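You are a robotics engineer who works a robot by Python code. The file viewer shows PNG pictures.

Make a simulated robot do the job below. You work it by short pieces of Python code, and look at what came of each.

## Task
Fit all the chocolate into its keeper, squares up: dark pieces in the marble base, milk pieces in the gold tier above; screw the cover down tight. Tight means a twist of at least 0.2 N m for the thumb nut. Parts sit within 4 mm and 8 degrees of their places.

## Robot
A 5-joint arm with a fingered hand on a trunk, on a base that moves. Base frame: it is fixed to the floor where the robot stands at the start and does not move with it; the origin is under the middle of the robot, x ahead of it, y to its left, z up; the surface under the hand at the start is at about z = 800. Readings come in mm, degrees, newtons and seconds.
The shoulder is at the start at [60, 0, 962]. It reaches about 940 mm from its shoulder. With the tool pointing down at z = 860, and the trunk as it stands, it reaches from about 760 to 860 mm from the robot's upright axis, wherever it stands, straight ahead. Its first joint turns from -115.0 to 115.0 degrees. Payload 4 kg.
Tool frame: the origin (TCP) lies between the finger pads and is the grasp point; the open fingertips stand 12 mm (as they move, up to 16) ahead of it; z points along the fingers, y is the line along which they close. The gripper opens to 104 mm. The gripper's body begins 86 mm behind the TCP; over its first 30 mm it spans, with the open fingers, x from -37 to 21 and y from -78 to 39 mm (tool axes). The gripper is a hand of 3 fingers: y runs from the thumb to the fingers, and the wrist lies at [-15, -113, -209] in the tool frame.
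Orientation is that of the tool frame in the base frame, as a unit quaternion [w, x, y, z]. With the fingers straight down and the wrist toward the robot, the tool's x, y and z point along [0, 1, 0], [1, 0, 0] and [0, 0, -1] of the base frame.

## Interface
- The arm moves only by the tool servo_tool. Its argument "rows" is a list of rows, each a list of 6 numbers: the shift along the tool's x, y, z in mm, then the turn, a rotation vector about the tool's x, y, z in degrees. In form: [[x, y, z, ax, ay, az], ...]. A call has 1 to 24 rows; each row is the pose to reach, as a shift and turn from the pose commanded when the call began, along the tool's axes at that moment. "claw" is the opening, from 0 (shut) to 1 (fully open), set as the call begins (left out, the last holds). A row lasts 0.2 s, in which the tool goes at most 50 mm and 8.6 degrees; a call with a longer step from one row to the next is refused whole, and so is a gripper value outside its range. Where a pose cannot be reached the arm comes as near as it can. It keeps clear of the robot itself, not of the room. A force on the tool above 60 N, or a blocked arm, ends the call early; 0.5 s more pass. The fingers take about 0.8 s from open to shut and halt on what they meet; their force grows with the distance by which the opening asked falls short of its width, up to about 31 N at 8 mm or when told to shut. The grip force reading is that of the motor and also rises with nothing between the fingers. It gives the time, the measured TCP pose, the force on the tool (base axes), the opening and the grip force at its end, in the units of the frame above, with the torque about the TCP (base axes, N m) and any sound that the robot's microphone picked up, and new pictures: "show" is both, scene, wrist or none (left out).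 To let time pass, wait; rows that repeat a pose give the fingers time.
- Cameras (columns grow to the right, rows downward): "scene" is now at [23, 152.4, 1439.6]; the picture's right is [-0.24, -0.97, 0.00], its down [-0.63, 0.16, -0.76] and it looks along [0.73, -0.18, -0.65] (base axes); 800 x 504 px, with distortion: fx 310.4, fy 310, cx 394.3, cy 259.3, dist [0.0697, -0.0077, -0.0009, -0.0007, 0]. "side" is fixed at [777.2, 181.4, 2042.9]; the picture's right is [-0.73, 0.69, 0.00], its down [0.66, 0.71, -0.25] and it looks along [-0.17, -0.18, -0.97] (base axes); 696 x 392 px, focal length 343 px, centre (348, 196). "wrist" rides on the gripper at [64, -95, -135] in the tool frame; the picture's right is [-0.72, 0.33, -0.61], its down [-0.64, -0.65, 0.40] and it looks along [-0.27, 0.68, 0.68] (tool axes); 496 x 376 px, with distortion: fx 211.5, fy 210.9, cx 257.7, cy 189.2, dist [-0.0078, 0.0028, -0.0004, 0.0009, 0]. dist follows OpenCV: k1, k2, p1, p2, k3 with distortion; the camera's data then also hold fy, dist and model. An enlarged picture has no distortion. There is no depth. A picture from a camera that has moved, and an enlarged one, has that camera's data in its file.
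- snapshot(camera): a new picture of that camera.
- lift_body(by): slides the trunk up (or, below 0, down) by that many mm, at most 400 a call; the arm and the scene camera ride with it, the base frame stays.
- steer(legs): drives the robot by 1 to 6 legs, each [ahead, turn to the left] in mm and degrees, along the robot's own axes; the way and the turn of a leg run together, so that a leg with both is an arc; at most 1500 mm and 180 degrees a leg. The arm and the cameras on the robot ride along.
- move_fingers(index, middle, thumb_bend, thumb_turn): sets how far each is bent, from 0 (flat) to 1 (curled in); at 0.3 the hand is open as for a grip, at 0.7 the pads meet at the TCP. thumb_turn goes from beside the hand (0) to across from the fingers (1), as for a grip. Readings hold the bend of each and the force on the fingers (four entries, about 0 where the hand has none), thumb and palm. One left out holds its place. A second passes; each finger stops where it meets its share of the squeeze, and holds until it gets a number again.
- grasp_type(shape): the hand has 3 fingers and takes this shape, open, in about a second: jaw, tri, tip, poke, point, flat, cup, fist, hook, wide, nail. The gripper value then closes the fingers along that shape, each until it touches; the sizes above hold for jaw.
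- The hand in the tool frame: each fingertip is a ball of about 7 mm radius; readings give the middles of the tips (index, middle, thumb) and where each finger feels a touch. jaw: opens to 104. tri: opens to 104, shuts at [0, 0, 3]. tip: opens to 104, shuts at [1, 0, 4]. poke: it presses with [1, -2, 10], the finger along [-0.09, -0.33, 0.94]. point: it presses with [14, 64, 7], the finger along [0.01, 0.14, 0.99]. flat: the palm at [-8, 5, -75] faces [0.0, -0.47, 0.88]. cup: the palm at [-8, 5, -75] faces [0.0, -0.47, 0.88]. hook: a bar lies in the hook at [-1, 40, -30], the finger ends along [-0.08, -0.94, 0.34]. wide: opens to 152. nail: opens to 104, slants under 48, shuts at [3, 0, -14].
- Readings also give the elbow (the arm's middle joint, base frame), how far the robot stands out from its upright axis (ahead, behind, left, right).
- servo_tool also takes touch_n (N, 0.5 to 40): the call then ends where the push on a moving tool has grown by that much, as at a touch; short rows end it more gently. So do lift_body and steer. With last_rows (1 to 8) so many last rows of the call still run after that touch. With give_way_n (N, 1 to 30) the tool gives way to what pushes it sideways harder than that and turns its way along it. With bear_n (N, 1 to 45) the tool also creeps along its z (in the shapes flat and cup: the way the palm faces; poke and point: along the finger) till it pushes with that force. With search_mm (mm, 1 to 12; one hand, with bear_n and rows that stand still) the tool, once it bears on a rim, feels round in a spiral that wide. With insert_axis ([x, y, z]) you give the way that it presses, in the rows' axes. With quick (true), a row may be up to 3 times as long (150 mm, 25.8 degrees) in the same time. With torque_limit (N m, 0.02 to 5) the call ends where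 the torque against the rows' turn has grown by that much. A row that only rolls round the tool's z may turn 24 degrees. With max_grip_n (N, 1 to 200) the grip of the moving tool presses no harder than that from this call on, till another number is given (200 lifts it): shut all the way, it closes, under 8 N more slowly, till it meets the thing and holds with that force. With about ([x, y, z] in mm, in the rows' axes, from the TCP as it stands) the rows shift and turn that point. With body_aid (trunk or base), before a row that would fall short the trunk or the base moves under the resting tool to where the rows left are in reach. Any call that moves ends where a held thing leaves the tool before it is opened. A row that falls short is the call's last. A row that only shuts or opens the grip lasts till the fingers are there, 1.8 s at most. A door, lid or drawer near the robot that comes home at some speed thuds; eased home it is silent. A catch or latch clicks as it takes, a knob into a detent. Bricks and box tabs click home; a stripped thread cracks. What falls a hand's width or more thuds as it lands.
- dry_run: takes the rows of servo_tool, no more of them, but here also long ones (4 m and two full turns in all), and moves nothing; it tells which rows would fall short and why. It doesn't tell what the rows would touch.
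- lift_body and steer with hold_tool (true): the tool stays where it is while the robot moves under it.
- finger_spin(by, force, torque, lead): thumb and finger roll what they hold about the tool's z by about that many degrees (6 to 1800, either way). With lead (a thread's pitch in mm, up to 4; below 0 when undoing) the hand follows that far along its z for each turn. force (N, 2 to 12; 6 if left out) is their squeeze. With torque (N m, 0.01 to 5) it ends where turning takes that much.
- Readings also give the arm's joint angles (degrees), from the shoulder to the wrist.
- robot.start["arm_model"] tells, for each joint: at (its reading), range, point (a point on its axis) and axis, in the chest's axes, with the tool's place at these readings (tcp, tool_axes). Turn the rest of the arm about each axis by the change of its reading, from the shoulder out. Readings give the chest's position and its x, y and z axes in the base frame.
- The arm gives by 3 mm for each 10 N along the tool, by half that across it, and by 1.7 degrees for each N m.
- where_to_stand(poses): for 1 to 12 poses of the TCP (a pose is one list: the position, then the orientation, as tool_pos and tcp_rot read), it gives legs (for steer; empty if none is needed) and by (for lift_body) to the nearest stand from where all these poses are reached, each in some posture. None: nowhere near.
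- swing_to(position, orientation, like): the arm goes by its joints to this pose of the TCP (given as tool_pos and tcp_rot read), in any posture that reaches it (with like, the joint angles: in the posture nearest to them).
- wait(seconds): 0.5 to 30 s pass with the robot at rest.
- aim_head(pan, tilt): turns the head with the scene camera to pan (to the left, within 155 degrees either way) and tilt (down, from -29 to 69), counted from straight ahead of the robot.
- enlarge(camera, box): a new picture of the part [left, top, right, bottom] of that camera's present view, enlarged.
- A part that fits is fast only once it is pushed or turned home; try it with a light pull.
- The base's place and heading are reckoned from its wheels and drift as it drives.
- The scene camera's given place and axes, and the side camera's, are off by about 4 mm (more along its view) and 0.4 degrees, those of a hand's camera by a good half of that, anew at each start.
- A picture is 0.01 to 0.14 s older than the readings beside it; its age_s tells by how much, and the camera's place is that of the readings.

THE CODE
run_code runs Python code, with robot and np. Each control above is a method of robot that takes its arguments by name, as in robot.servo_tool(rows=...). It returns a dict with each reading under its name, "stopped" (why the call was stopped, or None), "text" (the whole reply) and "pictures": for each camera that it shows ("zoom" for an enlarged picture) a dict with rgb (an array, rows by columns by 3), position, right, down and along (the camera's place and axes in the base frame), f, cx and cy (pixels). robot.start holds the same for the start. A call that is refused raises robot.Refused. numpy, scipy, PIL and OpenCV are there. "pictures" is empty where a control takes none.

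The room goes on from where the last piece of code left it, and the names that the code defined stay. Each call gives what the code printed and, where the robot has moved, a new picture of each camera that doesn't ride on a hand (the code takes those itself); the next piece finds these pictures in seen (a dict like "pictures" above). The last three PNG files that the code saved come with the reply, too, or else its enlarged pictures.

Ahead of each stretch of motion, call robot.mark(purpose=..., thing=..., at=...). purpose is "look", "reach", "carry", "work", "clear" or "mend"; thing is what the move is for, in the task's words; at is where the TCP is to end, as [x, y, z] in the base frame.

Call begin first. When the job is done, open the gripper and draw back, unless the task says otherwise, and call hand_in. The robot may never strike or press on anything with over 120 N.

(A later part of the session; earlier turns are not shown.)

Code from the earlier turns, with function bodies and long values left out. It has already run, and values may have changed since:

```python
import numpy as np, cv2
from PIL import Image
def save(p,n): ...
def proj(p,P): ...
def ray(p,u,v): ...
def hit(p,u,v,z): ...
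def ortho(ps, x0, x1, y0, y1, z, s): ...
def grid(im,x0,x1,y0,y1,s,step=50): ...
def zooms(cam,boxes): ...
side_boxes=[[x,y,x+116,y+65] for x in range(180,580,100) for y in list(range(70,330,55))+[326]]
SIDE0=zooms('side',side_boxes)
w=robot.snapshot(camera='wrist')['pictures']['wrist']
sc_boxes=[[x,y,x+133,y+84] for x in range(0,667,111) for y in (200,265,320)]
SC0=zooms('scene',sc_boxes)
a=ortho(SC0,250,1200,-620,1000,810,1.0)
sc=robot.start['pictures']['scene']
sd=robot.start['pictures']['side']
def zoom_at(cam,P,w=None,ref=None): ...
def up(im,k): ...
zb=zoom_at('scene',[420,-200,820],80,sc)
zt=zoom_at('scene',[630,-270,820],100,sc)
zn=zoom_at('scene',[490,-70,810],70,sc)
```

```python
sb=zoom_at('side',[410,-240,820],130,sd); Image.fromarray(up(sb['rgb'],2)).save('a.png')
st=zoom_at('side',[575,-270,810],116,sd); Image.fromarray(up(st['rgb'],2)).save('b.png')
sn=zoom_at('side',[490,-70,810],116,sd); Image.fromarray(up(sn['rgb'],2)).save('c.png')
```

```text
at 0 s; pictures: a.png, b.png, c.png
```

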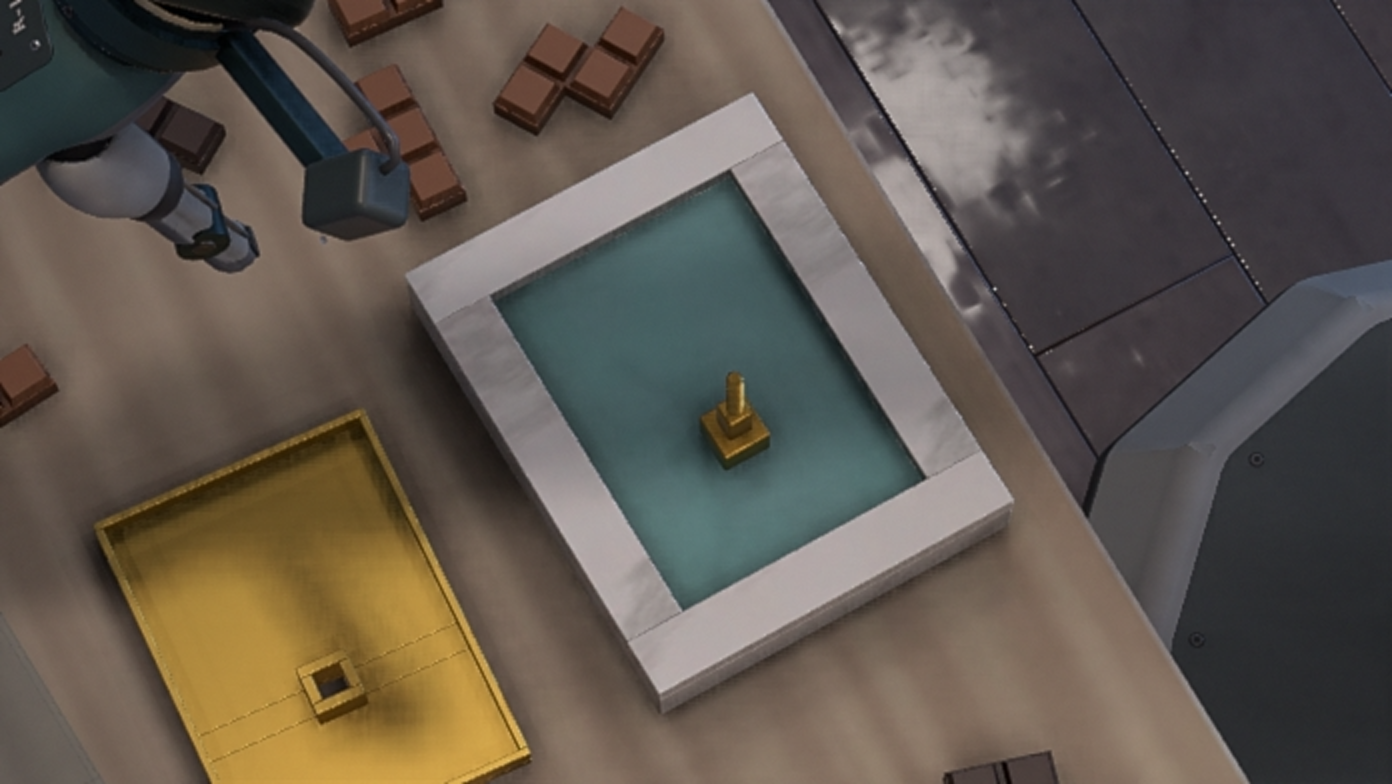

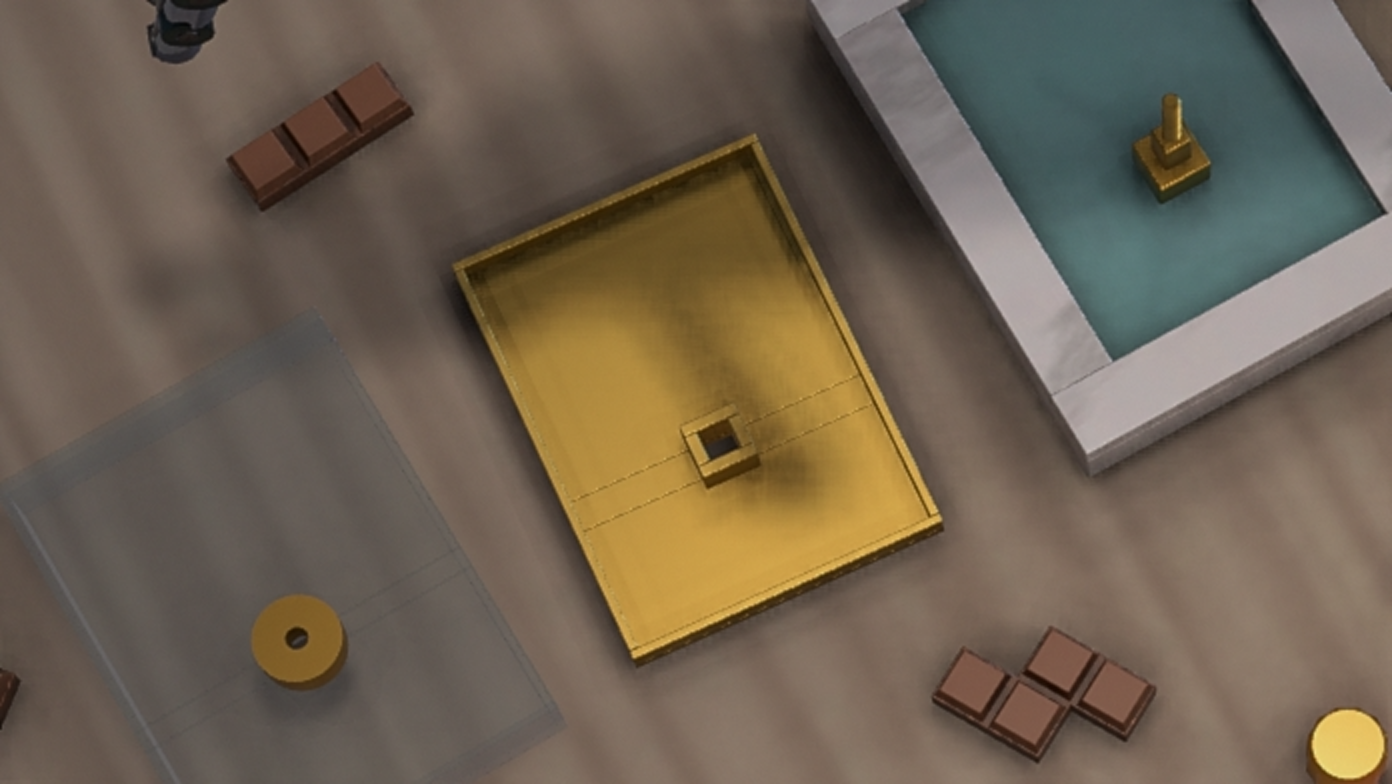

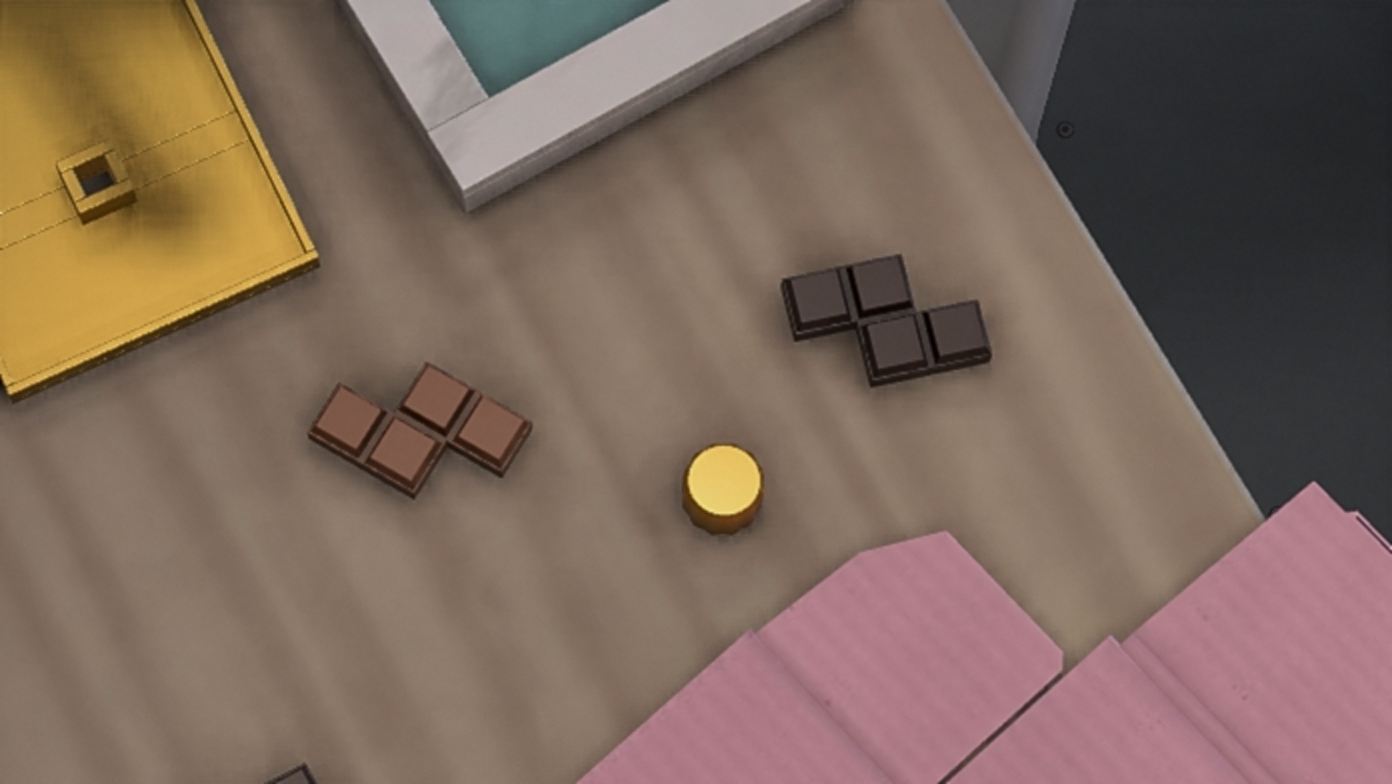

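```python
np.set_printoptions(precision=2,suppress=True,linewidth=160)
def tri(obs):
    A=np.zeros((3,3)); b=np.zeros(3)
    for p,u,v in obs:
        d=ray(p,u,v); M=np.eye(3)-np.outer(d,d); A+=M; b+=M@p['position']
    X=np.linalg.solve(A,b)
    e=[np.linalg.norm(np.cross(ray(p,u,v),X-p['position'])) for p,u,v in obs]
    return X,np.round(e,1)
h=lambda p,u,v:(p,u/2-.25,v/2-.25)
for n,a,b in [('base far-left top',h(zb,264,66),h(sb,660,695)),('base far-left bot',h(zb,238,190),h(sb,663,713)),
  ('inner far-left',h(zb,473,197),h(sb,682,610)),('inner near-left',h(zb,665,879),h(sb,925,479)),
  ('post top',h(zb,1062,278),h(sb,735,380)),('sq near-left',h(zb,985,452),h(sb,751,418)),('blk near-left',h(zb,930,555),h(sb,769,432)),('blk near-left bot',h(zb,910,610),h(sb,768,443)),
  ('tier far-left top',h(zt,492,537),h(st,634,652)),('tier far-right top',h(zt,1290,575),h(st,454,265)),('tier near-left top',h(zt,550,955),h(st,941,514)),('tier near-left bot',h(zt,543,993),h(st,942,527)),
  ('sleeve near-left',h(zt,781,766),h(st,757,454)),('sleeve near-left bot',h(zt,770,812),h(st,759,466)),
  ('knob',h(zt,681,144),h(st,296,637)),('nut top',h(zn,496,422),h(sn,724,481)),
  ('S top corner',h(zn,892,166),h(sn,524,424)),('S slab corner',h(zn,885,208),h(sn,532,425)),('S bot corner',h(zn,881,250),h(sn,532,431))]:
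    print(n,*tri([a,b]))
from scipy.spatial.transform import Rotation as Rot
def q2R(q): return Rot.from_quat([q[1],q[2],q[3],q[0]]).as_matrix()
def R2q(R):
    q=Rot.from_matrix(R).as_quat(); return [float(q[3]),float(q[0]),float(q[1]),float(q[2])]
def Rz(a): return Rot.from_euler('z',a,degrees=True).as_matrix()
R0=np.array([[0,1,0],[1,0,0],[0,0,-1.]])
st0=robot.start
Pc=np.array(st0['tool_pos']); Rc=q2R(st0['tcp_rot'])
def rel(P,R,P0=None,R0_=None):
    P0=Pc if P0 is None else P0; R0_=Rc if R0_ is None else R0_
    return [float(a) for a in list(R0_.T@(np.asarray(P)-P0))+list(Rot.from_matrix(R0_.T@R).as_rotvec(degrees=True))]
for r in (450,550,650,750,850):
    az=-20; P=np.array([60+r*np.cos(np.radians(az)),r*np.sin(np.radians(az)),830])
    print(r,robot.dry_run(rows=[rel(P,Rz(az)@R0)])['text'])
```

```text
base far-left top [ 500.61 -163.97  822.93] [0.3 0.3]
base far-left bot [ 499.33 -164.23  799.49] [0.9 0.9]
inner far-left [ 473.45 -181.43  823.02] [0.8 0.8]
inner near-left [ 375.31 -159.34  820.39] [0.6 0.6]
post top [ 412.94 -218.65  867.4 ] [0.1 0.1]
sq near-left [ 410.05 -213.87  839.51] [0.3 0.3]
blk near-left [ 405.67 -208.52  827.02] [0.8 0.8]
blk near-left bot [ 405.62 -208.86  816.08] [1.1 1.1]
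tier far-left top [ 645.73 -216.5   808.64] [1.5 1.5]
tier far-right top [ 601.37 -356.11  807.23] [0. 0.]
tier near-left top [ 544.79 -184.1   807.82] [1.8 1.8]
tier near-left bot [ 545.39 -184.26  797.35] [1.4 1.4]
sleeve near-left [ 574.08 -239.21  811.6 ] [0.4 0.4]
sleeve near-left bot [ 574.38 -239.72  799.59] [0.5 0.5]
knob [ 720.7  -284.59  832.63] [0.6 0.6]
nut top [505.04 -40.11 816.07] [1.1 1.1]
S top corner [536.09 -98.38 808.76] [0.5 0.5]
S slab corner [533.67 -97.23 804.41] [0.6 0.6]
S bot corner [533.57 -97.44 797.03] [0.6 0.6]
450 every row is in reach
fingertips at the last pose, as now bent (base frame): [[540.0, -167.0, 828.0], [535.0, -184.0, 827.0], [428.0, -133.0, 829.0]]
550 every row is in reach
fingertips at the last pose, as now bent (base frame): [[634.0, -202.0, 828.0], [629.0, -218.0, 827.0], [522.0, -167.0, 829.0]]
650 every row is in reach
fingertips at the last pose, as now bent (base frame): [[728.0, -236.0, 828.0], [723.0, -252.0, 827.0], [616.0, -201.0, 829.0]]
750 every row is in reach
fingertips at the last pose, as now bent (base frame): [[822.0, -270.0, 829.0], [817.0, -286.0, 828.0], [710.0, -236.0, 829.0]]
850 would fall short: row 1 (row 1: the arm is stretched; short by 67.0 mm and 3.0 degrees; no clear posture reaches the last pose from here; with body_aid the robot looks for a place from which the rows are in reach)
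fingertips at the last pose, as now bent (base frame): [[915.0, -304.0, 829.0], [911.0, -321.0, 828.0], [803.0, -270.0, 830.0]]
at 0 s; pictures: scene, side
```

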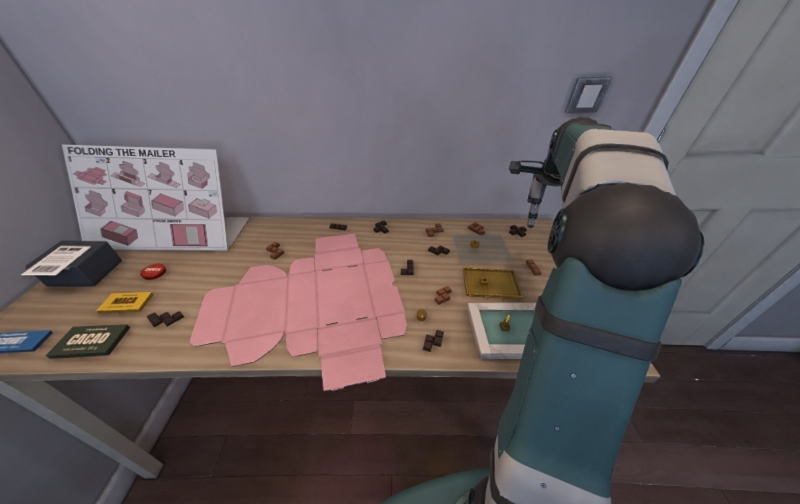

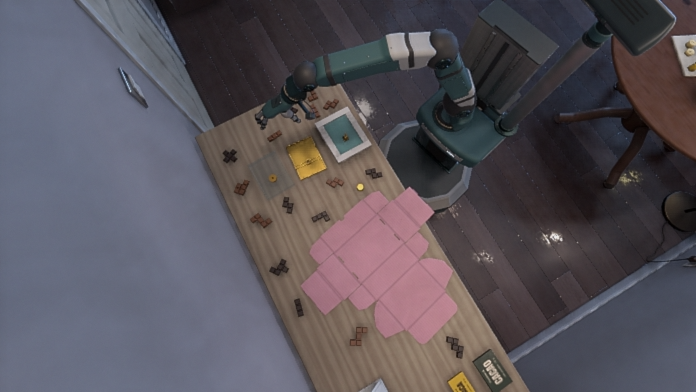

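```python
boxes=[[x,y,x+232,y+131] for x in (0,155,310,464) for y in (0,87,174,261)]
SIDEM=zooms('side',boxes)
a=ortho(SIDEM,-1300,1200,-1700,1500,0,0.45); Image.fromarray(grid(a,-1300,1200,-1700,1500,0.45,200)).save('a.png')
a=ortho(SIDEM,-900,1200,-1100,1100,800,0.6); Image.fromarray(grid(a,-900,1200,-1100,1100,0.6,100)).save('b.png')
z=robot.enlarge(camera='side',box=[340,0,696,230])['pictures']['zoom']; Image.fromarray(up(z['rgb'],2)).save('c.png')
```

```text
at 0 s; pictures: a.png, b.png, c.png
```

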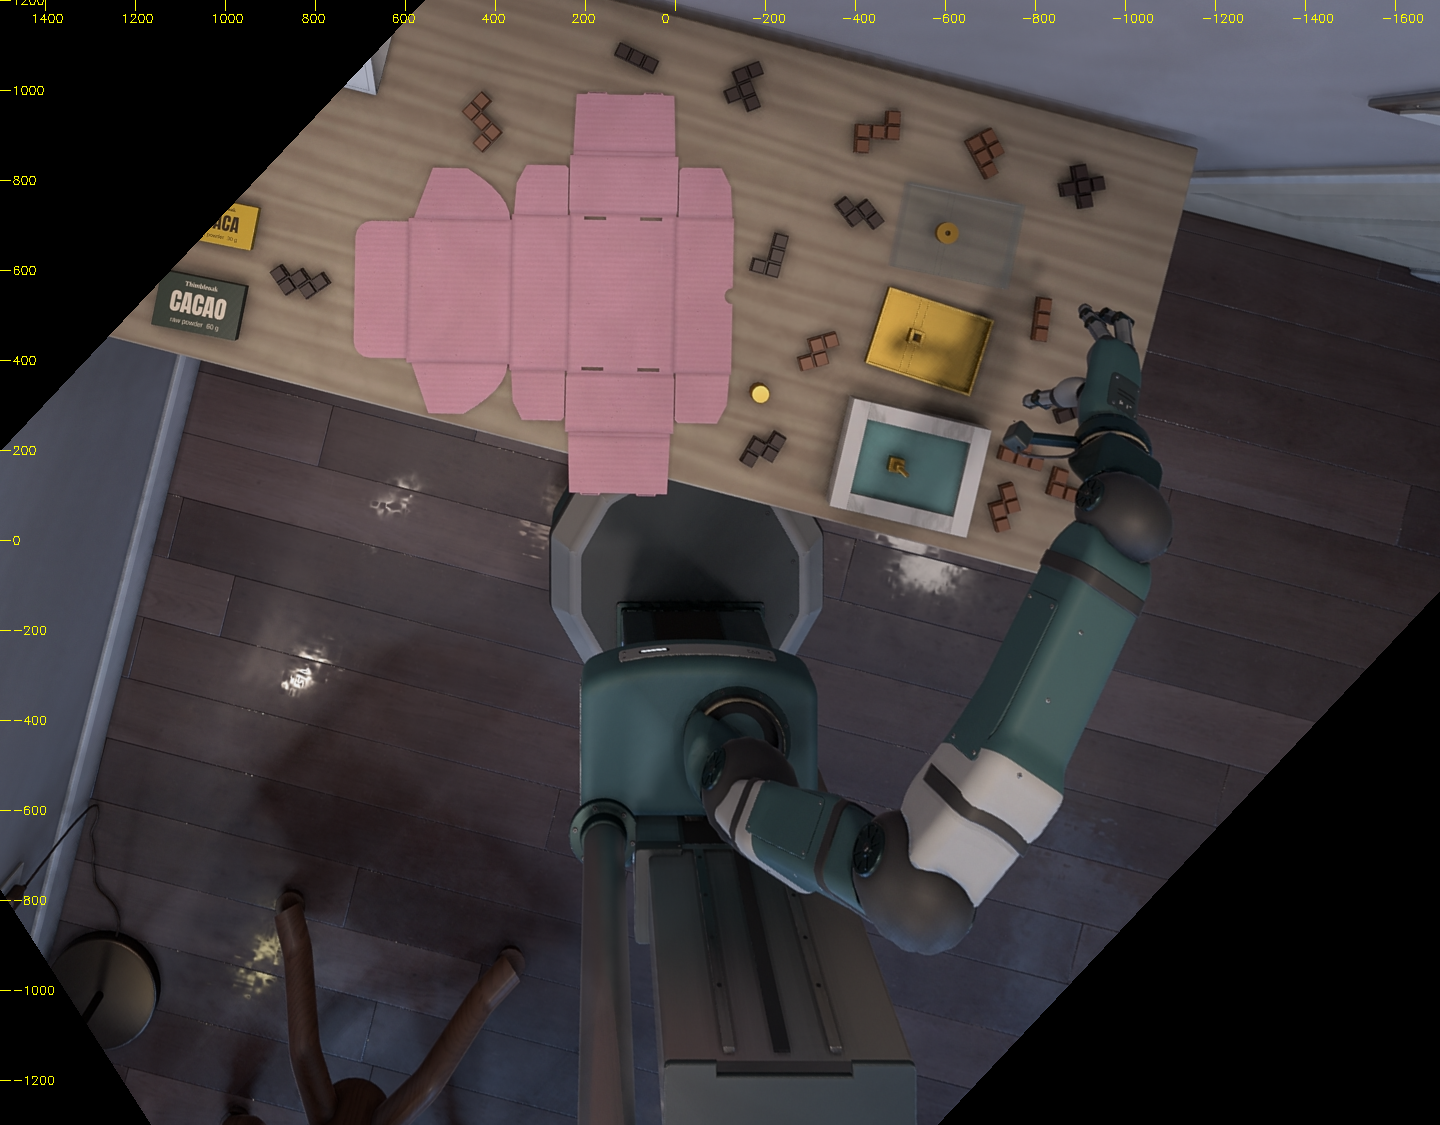

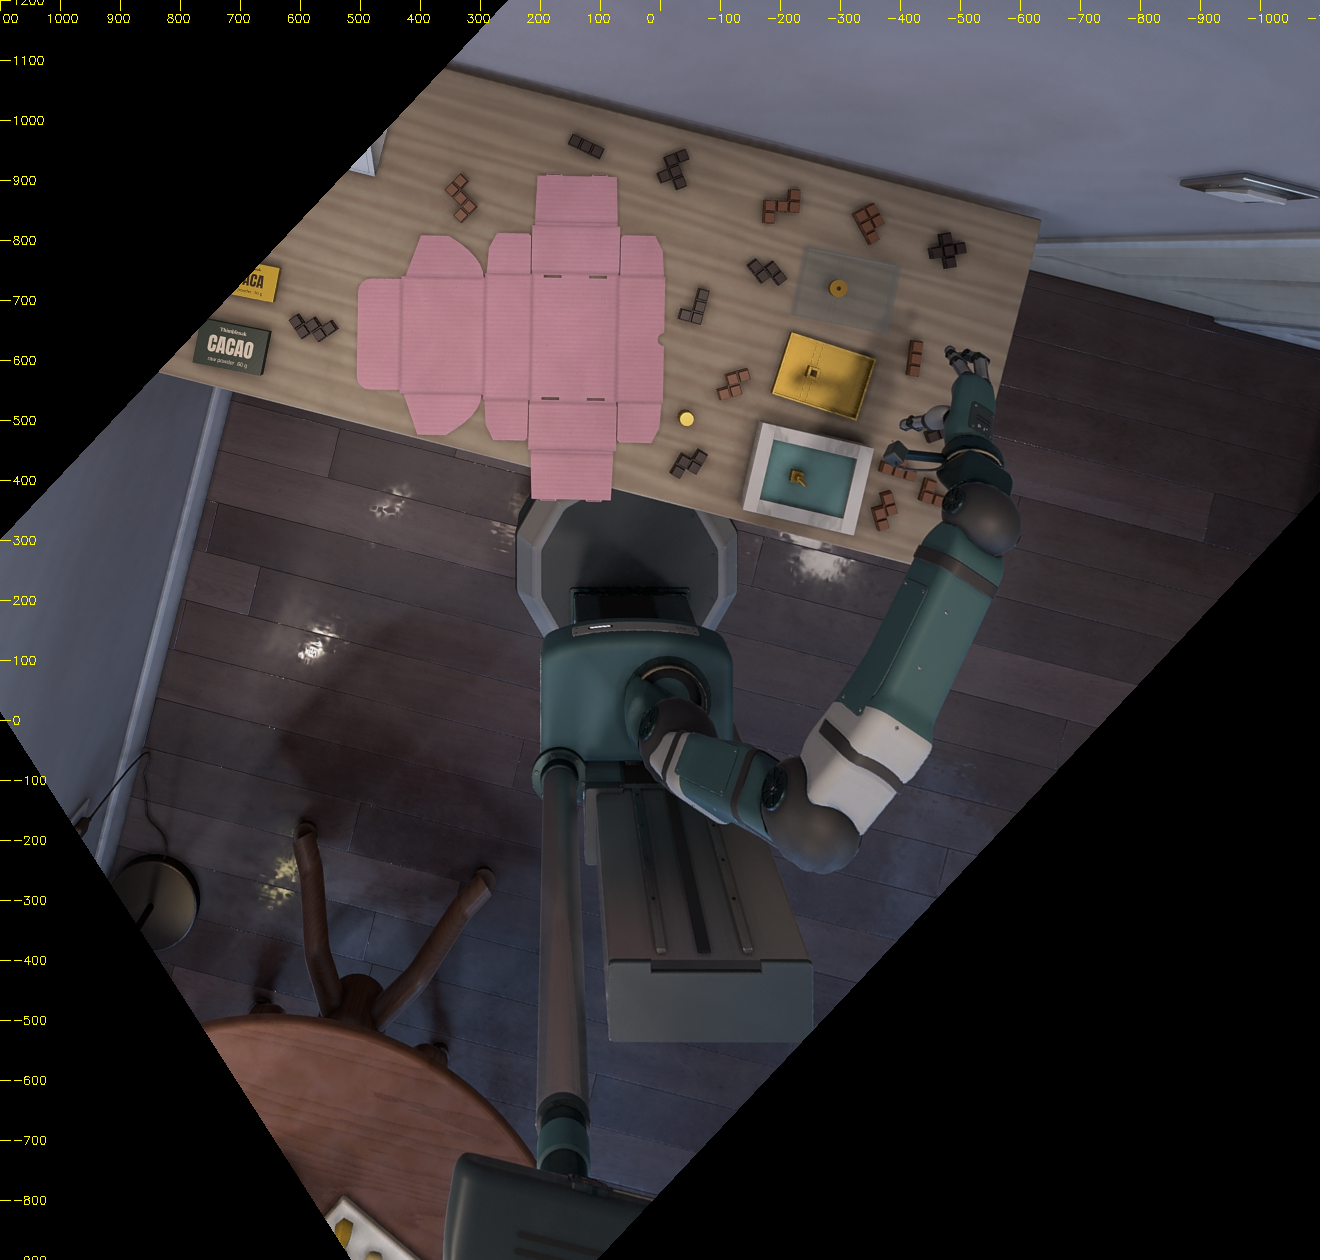

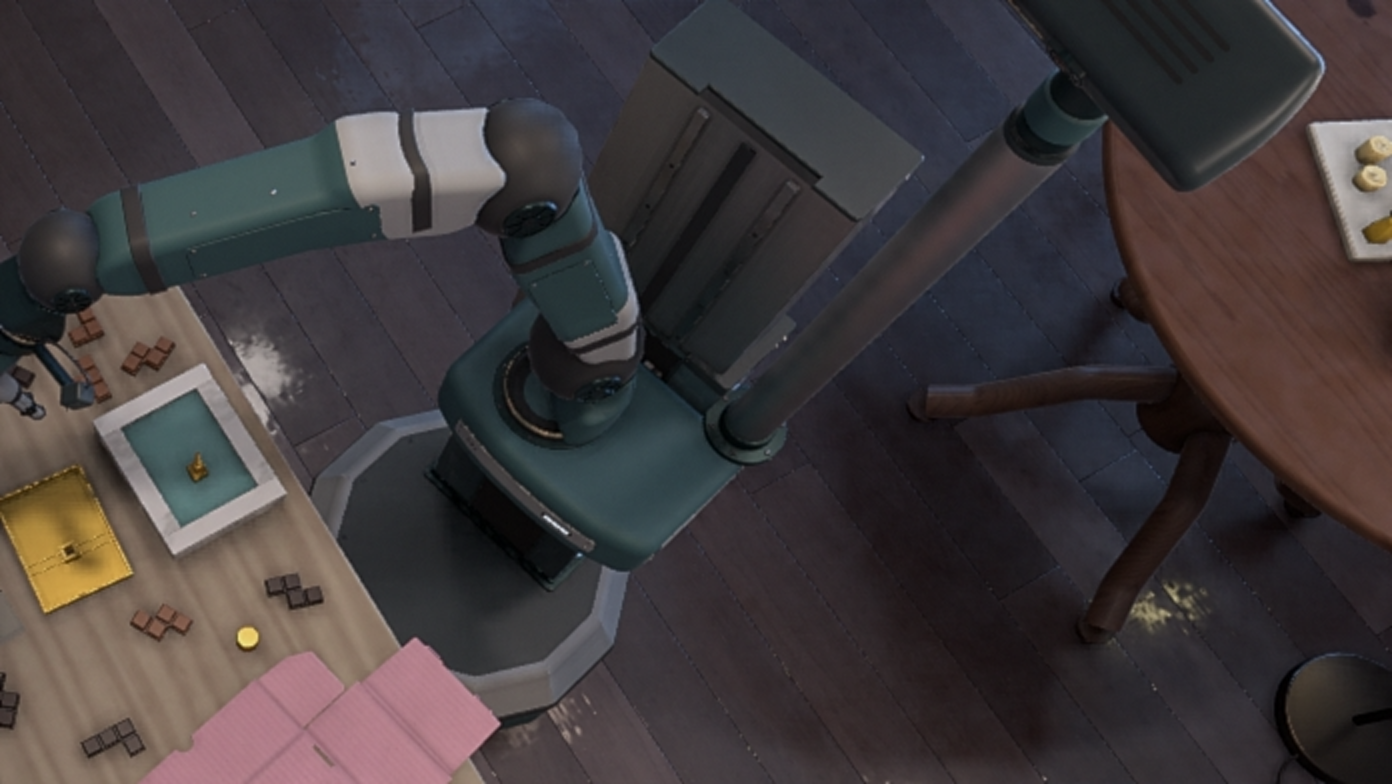

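```python
src=r'''
import numpy as np, cv2
from scipy.spatial.transform import Rotation as Rot
from scipy.optimize import least_squares, minimize
from scipy.ndimage import map_coordinates, gaussian_filter
PD=dict(p=20.0,c=0.3,hs=7.0,wb=9.0,wt=7.5,H=11.5)
def box_hs(x0,x1,y0,y1,z0,z1):
    return (np.array([[1,0,0],[-1,0,0],[0,1,0],[0,-1,0],[0,0,1],[0,0,-1.]]),np.array([x1,-x0,y1,-y0,z1,-z0]))
def frus_hs(cx,cy,wb,wt,z0,z1):
    k=(wb-wt)/(z1-z0); N=[];D=[]
    for a,b in ((1,0),(-1,0),(0,1),(0,-1)):
        n=np.array([a,b,k]); l=np.linalg.norm(n); N.append(n/l); D.append((a*cx+b*cy+wb+k*z0)/l)
    N+= [[0,0,1],[0,0,-1]]; D+=[z1,-z0]
    return np.array(N,float),np.array(D,float)
def rect(x0,x1,y0,y1,z,tag):
    c=[(x0,y0,z),(x1,y0,z),(x1,y1,z),(x0,y1,z)]
    return [(c[i],c[(i+1)%4],tag) for i in range(4)]
def verts(x0,x1,y0,y1,z0,z1,tag):
    return [((x,y,z0),(x,y,z1),tag) for x in (x0,x1) for y in (y0,y1)]
def piece_model(cells,pd=None):
    d=dict(PD); d.update(pd or {}); p,c,hs,wb,wt,H=[d[k] for k in ('p','c','hs','wb','wt','H')]
    S=set(map(tuple,cells)); E=[]; V=[]
    for (i,j) in cells:
        x,y=i*p,j*p
        E+=rect(x-wt,x+wt,y-wt,y+wt,H,'top')
        E+=rect(x-wb,x+wb,y-wb,y+wb,hs,'foot')
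        V.append(frus_hs(x,y,wb,wt,hs,H))
        h=p/2-c
        V.append(box_hs(x-h,x+h,y-h,y+h,0,hs))
        if (i+1,j) in S: V.append(box_hs(x,x+p,y-h,y+h,0,hs))
        if (i,j+1) in S: V.append(box_hs(x-h,x+h,y,y+p,0,hs))
        for a,b in ((1,0),(-1,0),(0,1),(0,-1)):
            if (i+a,j+b) in S: continue
            t=(-b,a); ends=[]
            for s in (-1,1):
                nb=(i+s*t[0],j+s*t[1])
                L=h if nb not in S else (p/2 if (nb[0]+a,nb[1]+b) not in S else p/2+c)
                ends.append((x+a*h+s*t[0]*L,y+b*h+s*t[1]*L))
                if nb not in S and s==1: E.append(((*ends[-1],0),(*ends[-1],hs),'vert'))
            E.append(((*ends[0],0),(*ends[1],0),'bot')); E.append(((*ends[0],hs),(*ends[1],hs),'slab'))
    return E,V
def samples(E,step,ns=None,mar=0.12):
    P=[];T=[];G=[];N=[]
    for k,(a,b,tag) in enumerate(E):
        a=np.array(a,float); b=np.array(b,float); L=np.linalg.norm(b-a)
        n=ns[k] if ns is not None else max(2,int(L/step)); N.append(n)
        m=min(mar,2.0/L); s=m+(1-2*m)*(np.arange(n)+.5)/n
        P.append(a+s[:,None]*(b-a)); T.append(np.repeat(((b-a)/L)[None],n,0)); G+=[tag]*n
    return np.vstack(P),np.vstack(T),np.array(G),N
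def occluded(P,C,V,eps=0.08):
    D=C-P; occ=np.zeros(len(P),bool)
    for N,d in V:
        num=(d-eps)[None]-P@N.T; den=D@N.T
        with np.errstate(divide='ignore',invalid='ignore'): t=num/den
        t0=np.where(den<0,t,-np.inf).max(1); t1=np.where(den>0,t,np.inf).min(1)
        bad=((np.abs(den)<1e-12)&(num<0)).any(1)
        occ|=(np.maximum(t0,0)<np.minimum(t1,1))&~bad
    return occ
def T4(R=None,t=(0,0,0)):
    T=np.eye(4); T[:3,3]=t
    if R is not None: T[:3,:3]=R
    return T
def Txy(x,y,z,a): return T4(Rot.from_euler('z',a,degrees=True).as_matrix(),(x,y,z))
def app(T,P): return np.asarray(P,float)@T[:3,:3].T+T[:3,3]
inv=np.linalg.inv
def T6(v): return T4(Rot.from_rotvec(v[3:6],degrees=True).as_matrix(),v[:3])
def v6(T): return np.r_[T[:3,3],Rot.from_matrix(T[:3,:3]).as_rotvec(degrees=True)]
def yaw(T): return float(np.degrees(np.arctan2(T[1,0],T[0,0])))
def xyza(T): return np.r_[T[:3,3],yaw(T)]
def camT(p):
    R=np.stack([p['right'],p['down'],p['along']],1); U,_,W=np.linalg.svd(R)
    return T4(U@W,p['position'])
def withT(p,T):
    q=dict(p); q['position']=T[:3,3].copy(); q['right']=T[:3,0].copy(); q['down']=T[:3,1].copy(); q['along']=T[:3,2].copy(); return q
def tV(V,T):
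    return [(N@T[:3,:3].T,d+(N@T[:3,:3].T)@T[:3,3]) for N,d in V]
def tE(E,T): return [(app(T,a),app(T,b),g) for a,b,g in E]
'''
open('geo.py','w').write(src); exec(src)
def prep(p,sig=1.0):
    k='L%g'%sig
    if k not in p:
        im=np.sqrt(p['rgb'].astype(np.float32)+4)*16
        p[k]=np.stack([gaussian_filter(im[...,c],sig) for c in range(3)],-1)
    return p[k]
def samp(im,uv):
    sh=uv.shape[:-1]; u=uv.reshape(-1,2).astype(np.float32)
    n=len(u); pad=(-n)%1000; u=np.vstack([u,np.zeros((pad,2),np.float32)]).reshape(-1,1000,2)
    return cv2.remap(im,u[...,0],u[...,1],cv2.INTER_LINEAR,borderMode=cv2.BORDER_REPLICATE).reshape(-1,3)[:n].reshape(*sh,3)
def pn(p,P,T):
    uv,z=proj(p,P); uv2,_=proj(p,P+T*0.1); t=uv2-uv; t/=np.linalg.norm(t,axis=1,keepdims=True)+1e-12
    return uv,np.stack([-t[:,1],t[:,0]],1),z
def inside(p,uv,z,m=4):
    H,W=p['rgb'].shape[:2]; return (uv[:,0]>m)&(uv[:,0]<W-1-m)&(uv[:,1]>m)&(uv[:,1]<H-1-m)&(z>0)
def find_edges(p,uv,n,rad,sig=1.0,thr=2.0):
    im=prep(p,sig); s=np.arange(-rad-1,rad+1.01,0.5); t=np.stack([n[:,1],-n[:,0]],1)
    prof=sum(samp(im,uv[:,None]+s[None,:,None]*n[:,None]+k*t[:,None]) for k in (-2,-1,0,1,2))/5
    g=np.linalg.norm(prof[:,2:]-prof[:,:-2],axis=-1)/np.sqrt(3); s=s[1:-1]
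    pk=(g[:,1:-1]>=g[:,:-2])&(g[:,1:-1]>=g[:,2:])
    sc_=np.where(pk,np.sqrt(g[:,1:-1])*np.exp(-0.5*(s[1:-1]/(0.7*rad))**2),0)
    i=sc_.argmax(1)+1; r=np.arange(len(uv)); a,b,c=g[r,i-1],g[r,i],g[r,i+1]
    off=s[i]+0.5*np.clip(0.5*(a-c)/np.minimum(a-2*b+c,-1e-6),-.5,.5)
    return off,b,(sc_.max(1)>0)&(b>thr)
def draw(p,E,V=(),k=1,col=(0,255,0),im=None,step=1.0):
    im=up(p['rgb'],k).copy() if im is None else im
    P,T,G,_=samples(E,step,mar=0.0); vis=~occluded(P,p['position'],V); uv,z=proj(p,P[vis])
    for u,v in uv[z>0]:
        if abs(u)<1e4 and abs(v)<1e4: cv2.circle(im,(int((u+.5)*k*8-4),int((v+.5)*k*8-4)),4,col,-1,cv2.LINE_AA,3)
    return im
# pieces: cells in own frame (x up in the mosaic, y to the left), rough pose from the mosaic
def px(u,v,s=1.5,x1=950,y1=500): return np.array([x1-v/s,y1-u/s])
def px2(u,v): return px(u,v,1.1,1100,900)
raw={'dW':[px2(327,476),px2(339,494),px2(357,483),px2(369,501),px2(388,489)],
'dI':[px2(834,150),px2(854,159),px2(873,169)],
'dF':[px2(1028,176),px2(1008,184),px2(1016,204),px2(996,212),px2(1024,224)],
'dL1':[px(856,361),px(849,391),px(841,420),px(812,412)],
'dS1':[px(984,288),px(1003,312),px(1027,293),px(1046,317)],
'dS2':[px(850,762),px(835,787),px(808,772),px(793,798)],
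'dX':[px(1466,251),px(1461,221),px(1471,281),px(1436,256),px(1496,245)],
'mZ1':[px(252,77),px(231,99),px(252,120),px(273,141),px(252,163)],
'mZ2':[px(1083,111),px(1083,141),px(1053,140),px(1023,139),px(1022,169)],
'mP':[px(1279,149),px(1252,162),px(1292,175),px(1265,188),px(1279,215)],
'mI':[px(1390,489),px(1386,519),px(1383,549)],
'mS1':[px(958,561),px(928,569),px(937,599),px(907,607)],
'mS2':[px(1315,864),px(1324,893),px(1295,902),px(1304,931)]}
def lattice(pts):
    pts=np.array(pts); d=pts[:,None]-pts[None]; L=np.linalg.norm(d,axis=-1); m=(L>15)&(L<24)
    a=np.angle(np.exp(4j*np.arctan2(d[m][:,1],d[m][:,0])).mean())/4
    R=Rz(np.degrees(a))[:2,:2]; c=np.round((pts-pts[0])@R/20).astype(int)
    o=(pts-(c*20)@R.T).mean(0); return [tuple(map(int,x)) for x in c],o,np.degrees(a)
PCS={}
for k,v in raw.items():
    c,o,a=lattice(v); PCS[k]=dict(cells=c,T=Txy(o[0],o[1],798,a)); print(k,c,o,round(a,1))
E,V=piece_model(PCS['mS1']['cells']); T=PCS['mS1']['T']
Image.fromarray(draw(zn,tE(E,T),tV(V,T),2)).save('a.png')
Image.fromarray(draw(sn,tE(E,T),tV(V,T),2)).save('b.png')
```

```text
dW [(0, 0), (-1, 0), (-1, -1), (-2, -1), (-2, -2)] [667.34 602.81] 32.8
dI [(0, 0), (0, -1), (0, -2)] [963.92 141.92] -26.0
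dF [(0, 0), (0, 1), (-1, 1), (-1, 2), (-2, 1)] [940.47 -34.81] 21.8
dL1 [(0, 0), (-1, 0), (-2, 0), (-2, 1)] [708.92 -70.83] -14.7
dS1 [(0, 0), (-1, 0), (-1, -1), (-2, -1)] [ 757.81 -156.41] 38.4
dS2 [(0, 0), (-1, 0), (-1, 1), (-2, 1)] [442.49 -66.33] -30.0
dX [(0, 0), (1, 0), (-1, 0), (0, 1), (0, -1)] [ 782.8  -477.33] 9.9
mZ1 [(0, 0), (-1, 0), (-1, -1), (-1, -2), (-2, -2)] [898.28 332.33] -44.3
mZ2 [(0, 0), (-1, 0), (-1, 1), (-1, 2), (-2, 2)] [ 876.16 -222.36] -1.4
mP [(0, 0), (0, 1), (-1, 0), (-1, 1), (-2, 1)] [ 851.13 -352.57] 26.4
mI [(0, 0), (-1, 0), (-2, 0)] [ 623.87 -426.54] -6.7
mS1 [(0, 0), (0, 1), (-1, 1), (-1, 2)] [ 575.65 -138.26] 15.5
mS2 [(0, 0), (-1, 0), (-1, 1), (-2, 1)] [ 373.73 -376.62] 17.2
at 0 s; pictures: a.png, b.png
```

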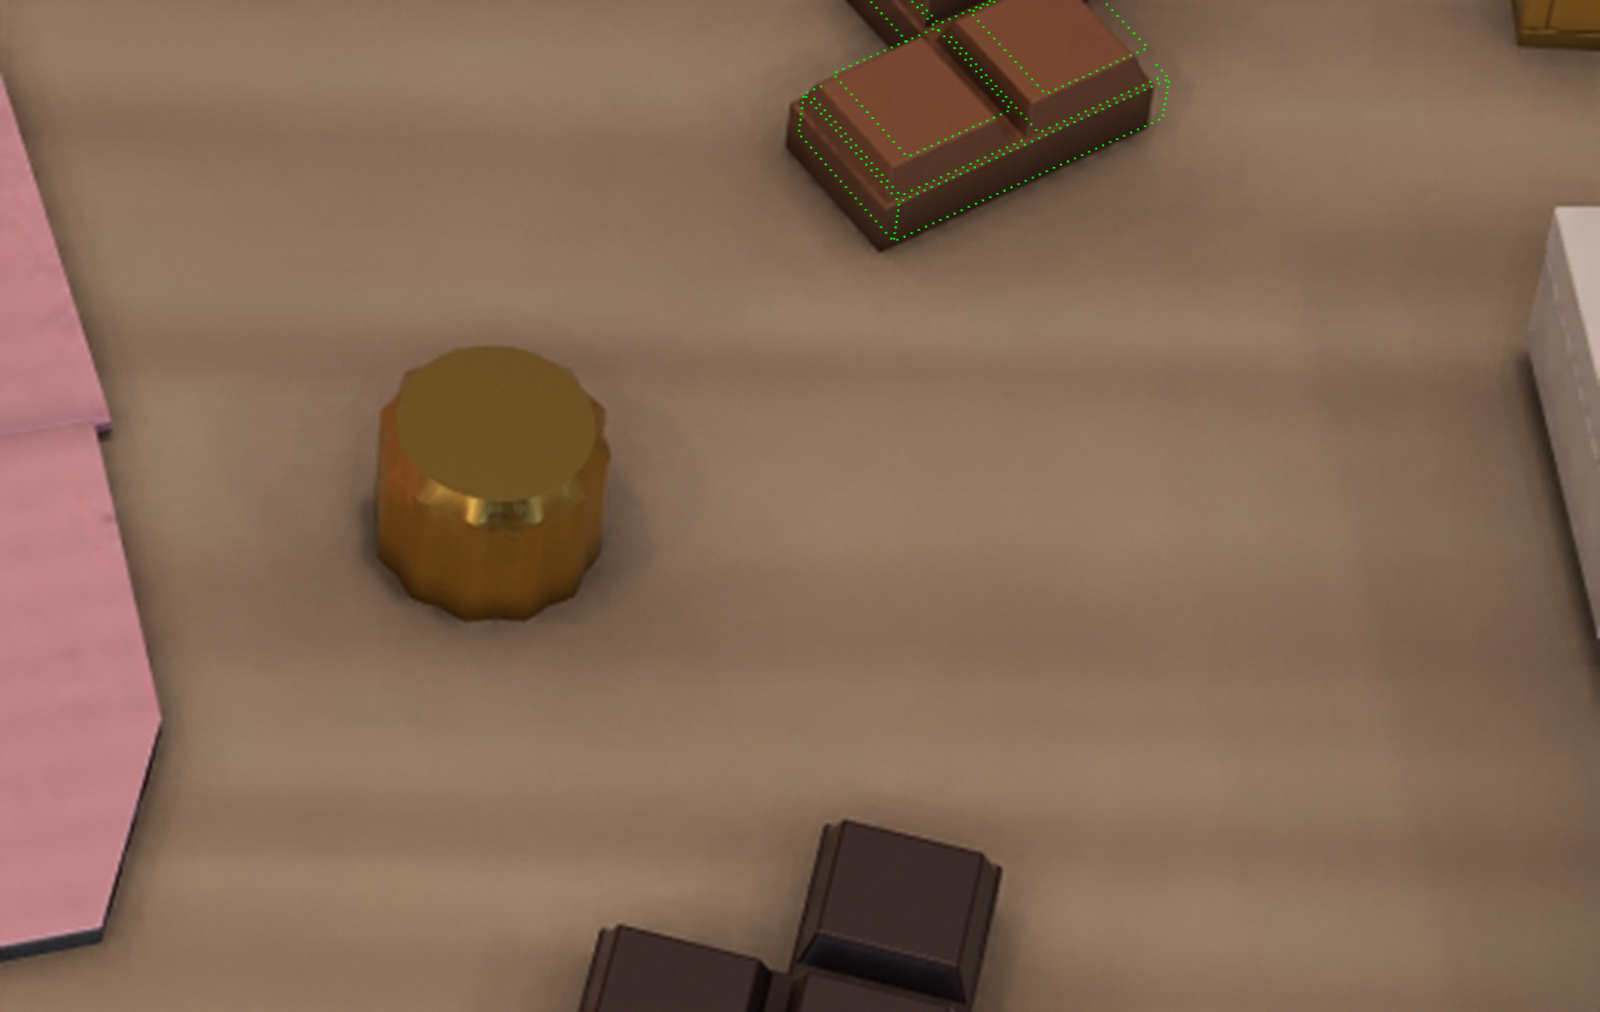

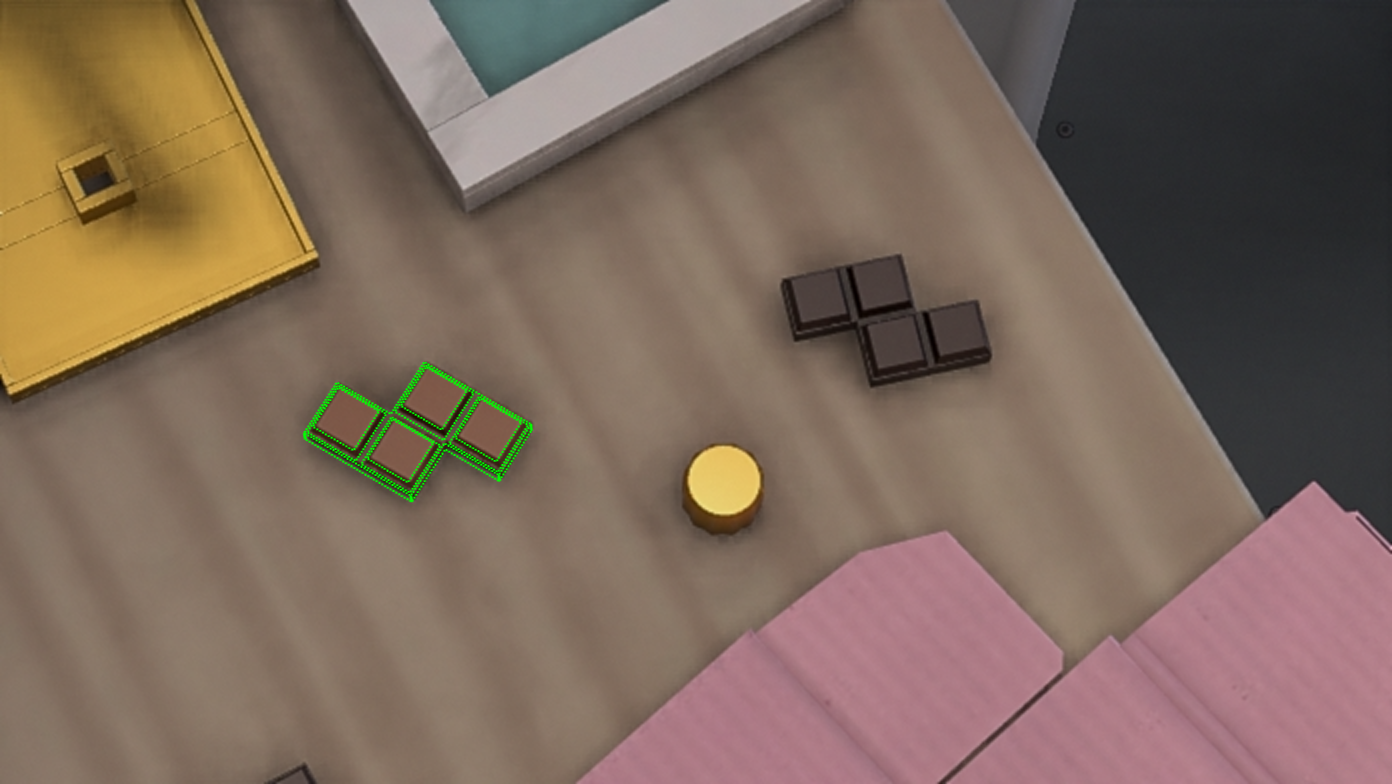

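```python
def shift_search(p,uv,n,R=25,sig=1.2):
    im=prep(p,sig); 
    key='G%g'%sig
    if key not in p:
        p[key]=(np.ascontiguousarray(np.gradient(im,axis=1)),np.ascontiguousarray(np.gradient(im,axis=0)))
    gx,gy=p[key]
    if len(uv)>260:
        i=np.linspace(0,len(uv)-1,260).astype(int); uv=uv[i]; n=n[i]
    st_=1.0 if R<=25 else 1.5
    d=np.stack(np.meshgrid(np.arange(-R,R+.1,st_),np.arange(-R,R+.1,st_)),-1).reshape(-1,2)
    Q=uv[None]+d[:,None]
    g=np.linalg.norm(samp(gx,Q)*n[None,:,0:1]+samp(gy,Q)*n[None,:,1:2],axis=-1)
    s=np.sqrt(g).mean(1); return d[s.argmax()],s.max()/np.median(s)
def cen(k): return app(PCS[k]['T'],np.r_[np.mean(PCS[k]['cells'],0)*20,6])
wr=robot.start['pictures']['wrist']
# add dL2 from wrist picture
pts=[hit(wr,u/2,v/2,809.5)[:2] for u,v in [(496,625),(506,646),(488,662),(469,679)]]
c,o,a=lattice(pts); PCS['dL2']=dict(cells=c,T=Txy(o[0],o[1],798,a)); print(c,o,a)
VIEWS=[]
for k in PCS:
    if k not in('dL2',): VIEWS.append(('side',k,zoom_at('side',cen(k),116,sd)))
    if k not in('dL2','mS2'): VIEWS.append(('scene',k,zoom_at('scene',cen(k),133,sc)))
    if k in('dS1','mZ2','mP','dX','mI','dL2'): VIEWS.append(('wrist',k,zoom_at('wrist',cen(k),100,wr)))
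CAMC={'scene':np.zeros(6),'side':np.zeros(6),'wrist':np.zeros(6)}
def corr(p,cam,cc=None): return withT(p,camT(p)@T6((cc or CAMC)[cam]))
SH={}
for i,(cam,k,p) in enumerate(VIEWS):
    E,V=piece_model(PCS[k]['cells']); P,T,G,ns=samples(E,2.0); M=PCS[k]['T']
    vis=~occluded(P,app(inv(M),p['position']),V)
    uv,n,z=pn(p,app(M,P[vis]),T[vis]@M[:3,:3].T)
    SH[i],q=shift_search(p,uv,n,30); print(cam,k,SH[i],round(q,2))
```

```text
[(0, 0), (-1, 0), (-1, 1), (-1, 2)] [ 505.17 -474.46] 22.33827567338213
side dW [6. 0.] 2.62
scene dW [-27.    4.5] 2.69
side dI [-1.5  0. ] 3.07
scene dI [-6. -3.] 2.33
side dF [ 0. -3.] 2.74
scene dF [-3.  -1.5] 2.25
side dL1 [0. 0.] 2.78
scene dL1 [-7.5  0. ] 3.12
side dS1 [ 1.5 -3. ] 2.72
scene dS1 [-1.5  1.5] 2.45
wrist dS1 [-24.   13.5] 2.33
side dS2 [ 3. -3.] 2.57
scene dS2 [-6.  9.] 3.04
side dX [1.5 0. ] 2.56
scene dX [0. 0.] 2.15
wrist dX [-9.   4.5] 2.46
side mZ1 [ 1.5 -1.5] 2.97
scene mZ1 [-9.  -1.5] 2.33
side mZ2 [3. 0.] 2.23
scene mZ2 [-4.5  0. ] 2.12
wrist mZ2 [-30.   3.] 2.24
side mP [4.5 0. ] 2.41
scene mP [-3.   1.5] 2.22
wrist mP [-18.   6.] 2.37
side mI [3.  1.5] 2.76
scene mI [-1.5  3. ] 2.24
wrist mI [-12.   13.5] 2.63
side mS1 [1.5 0. ] 2.45
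scene mS1 [-4.5  3. ] 2.65
side mS2 [ 3.  -1.5] 2.49
wrist dL2 [10.5  4.5] 2.11
at 0 s; pictures: 139_zoom.png, 140_zoom.png, 141_zoom.png
```

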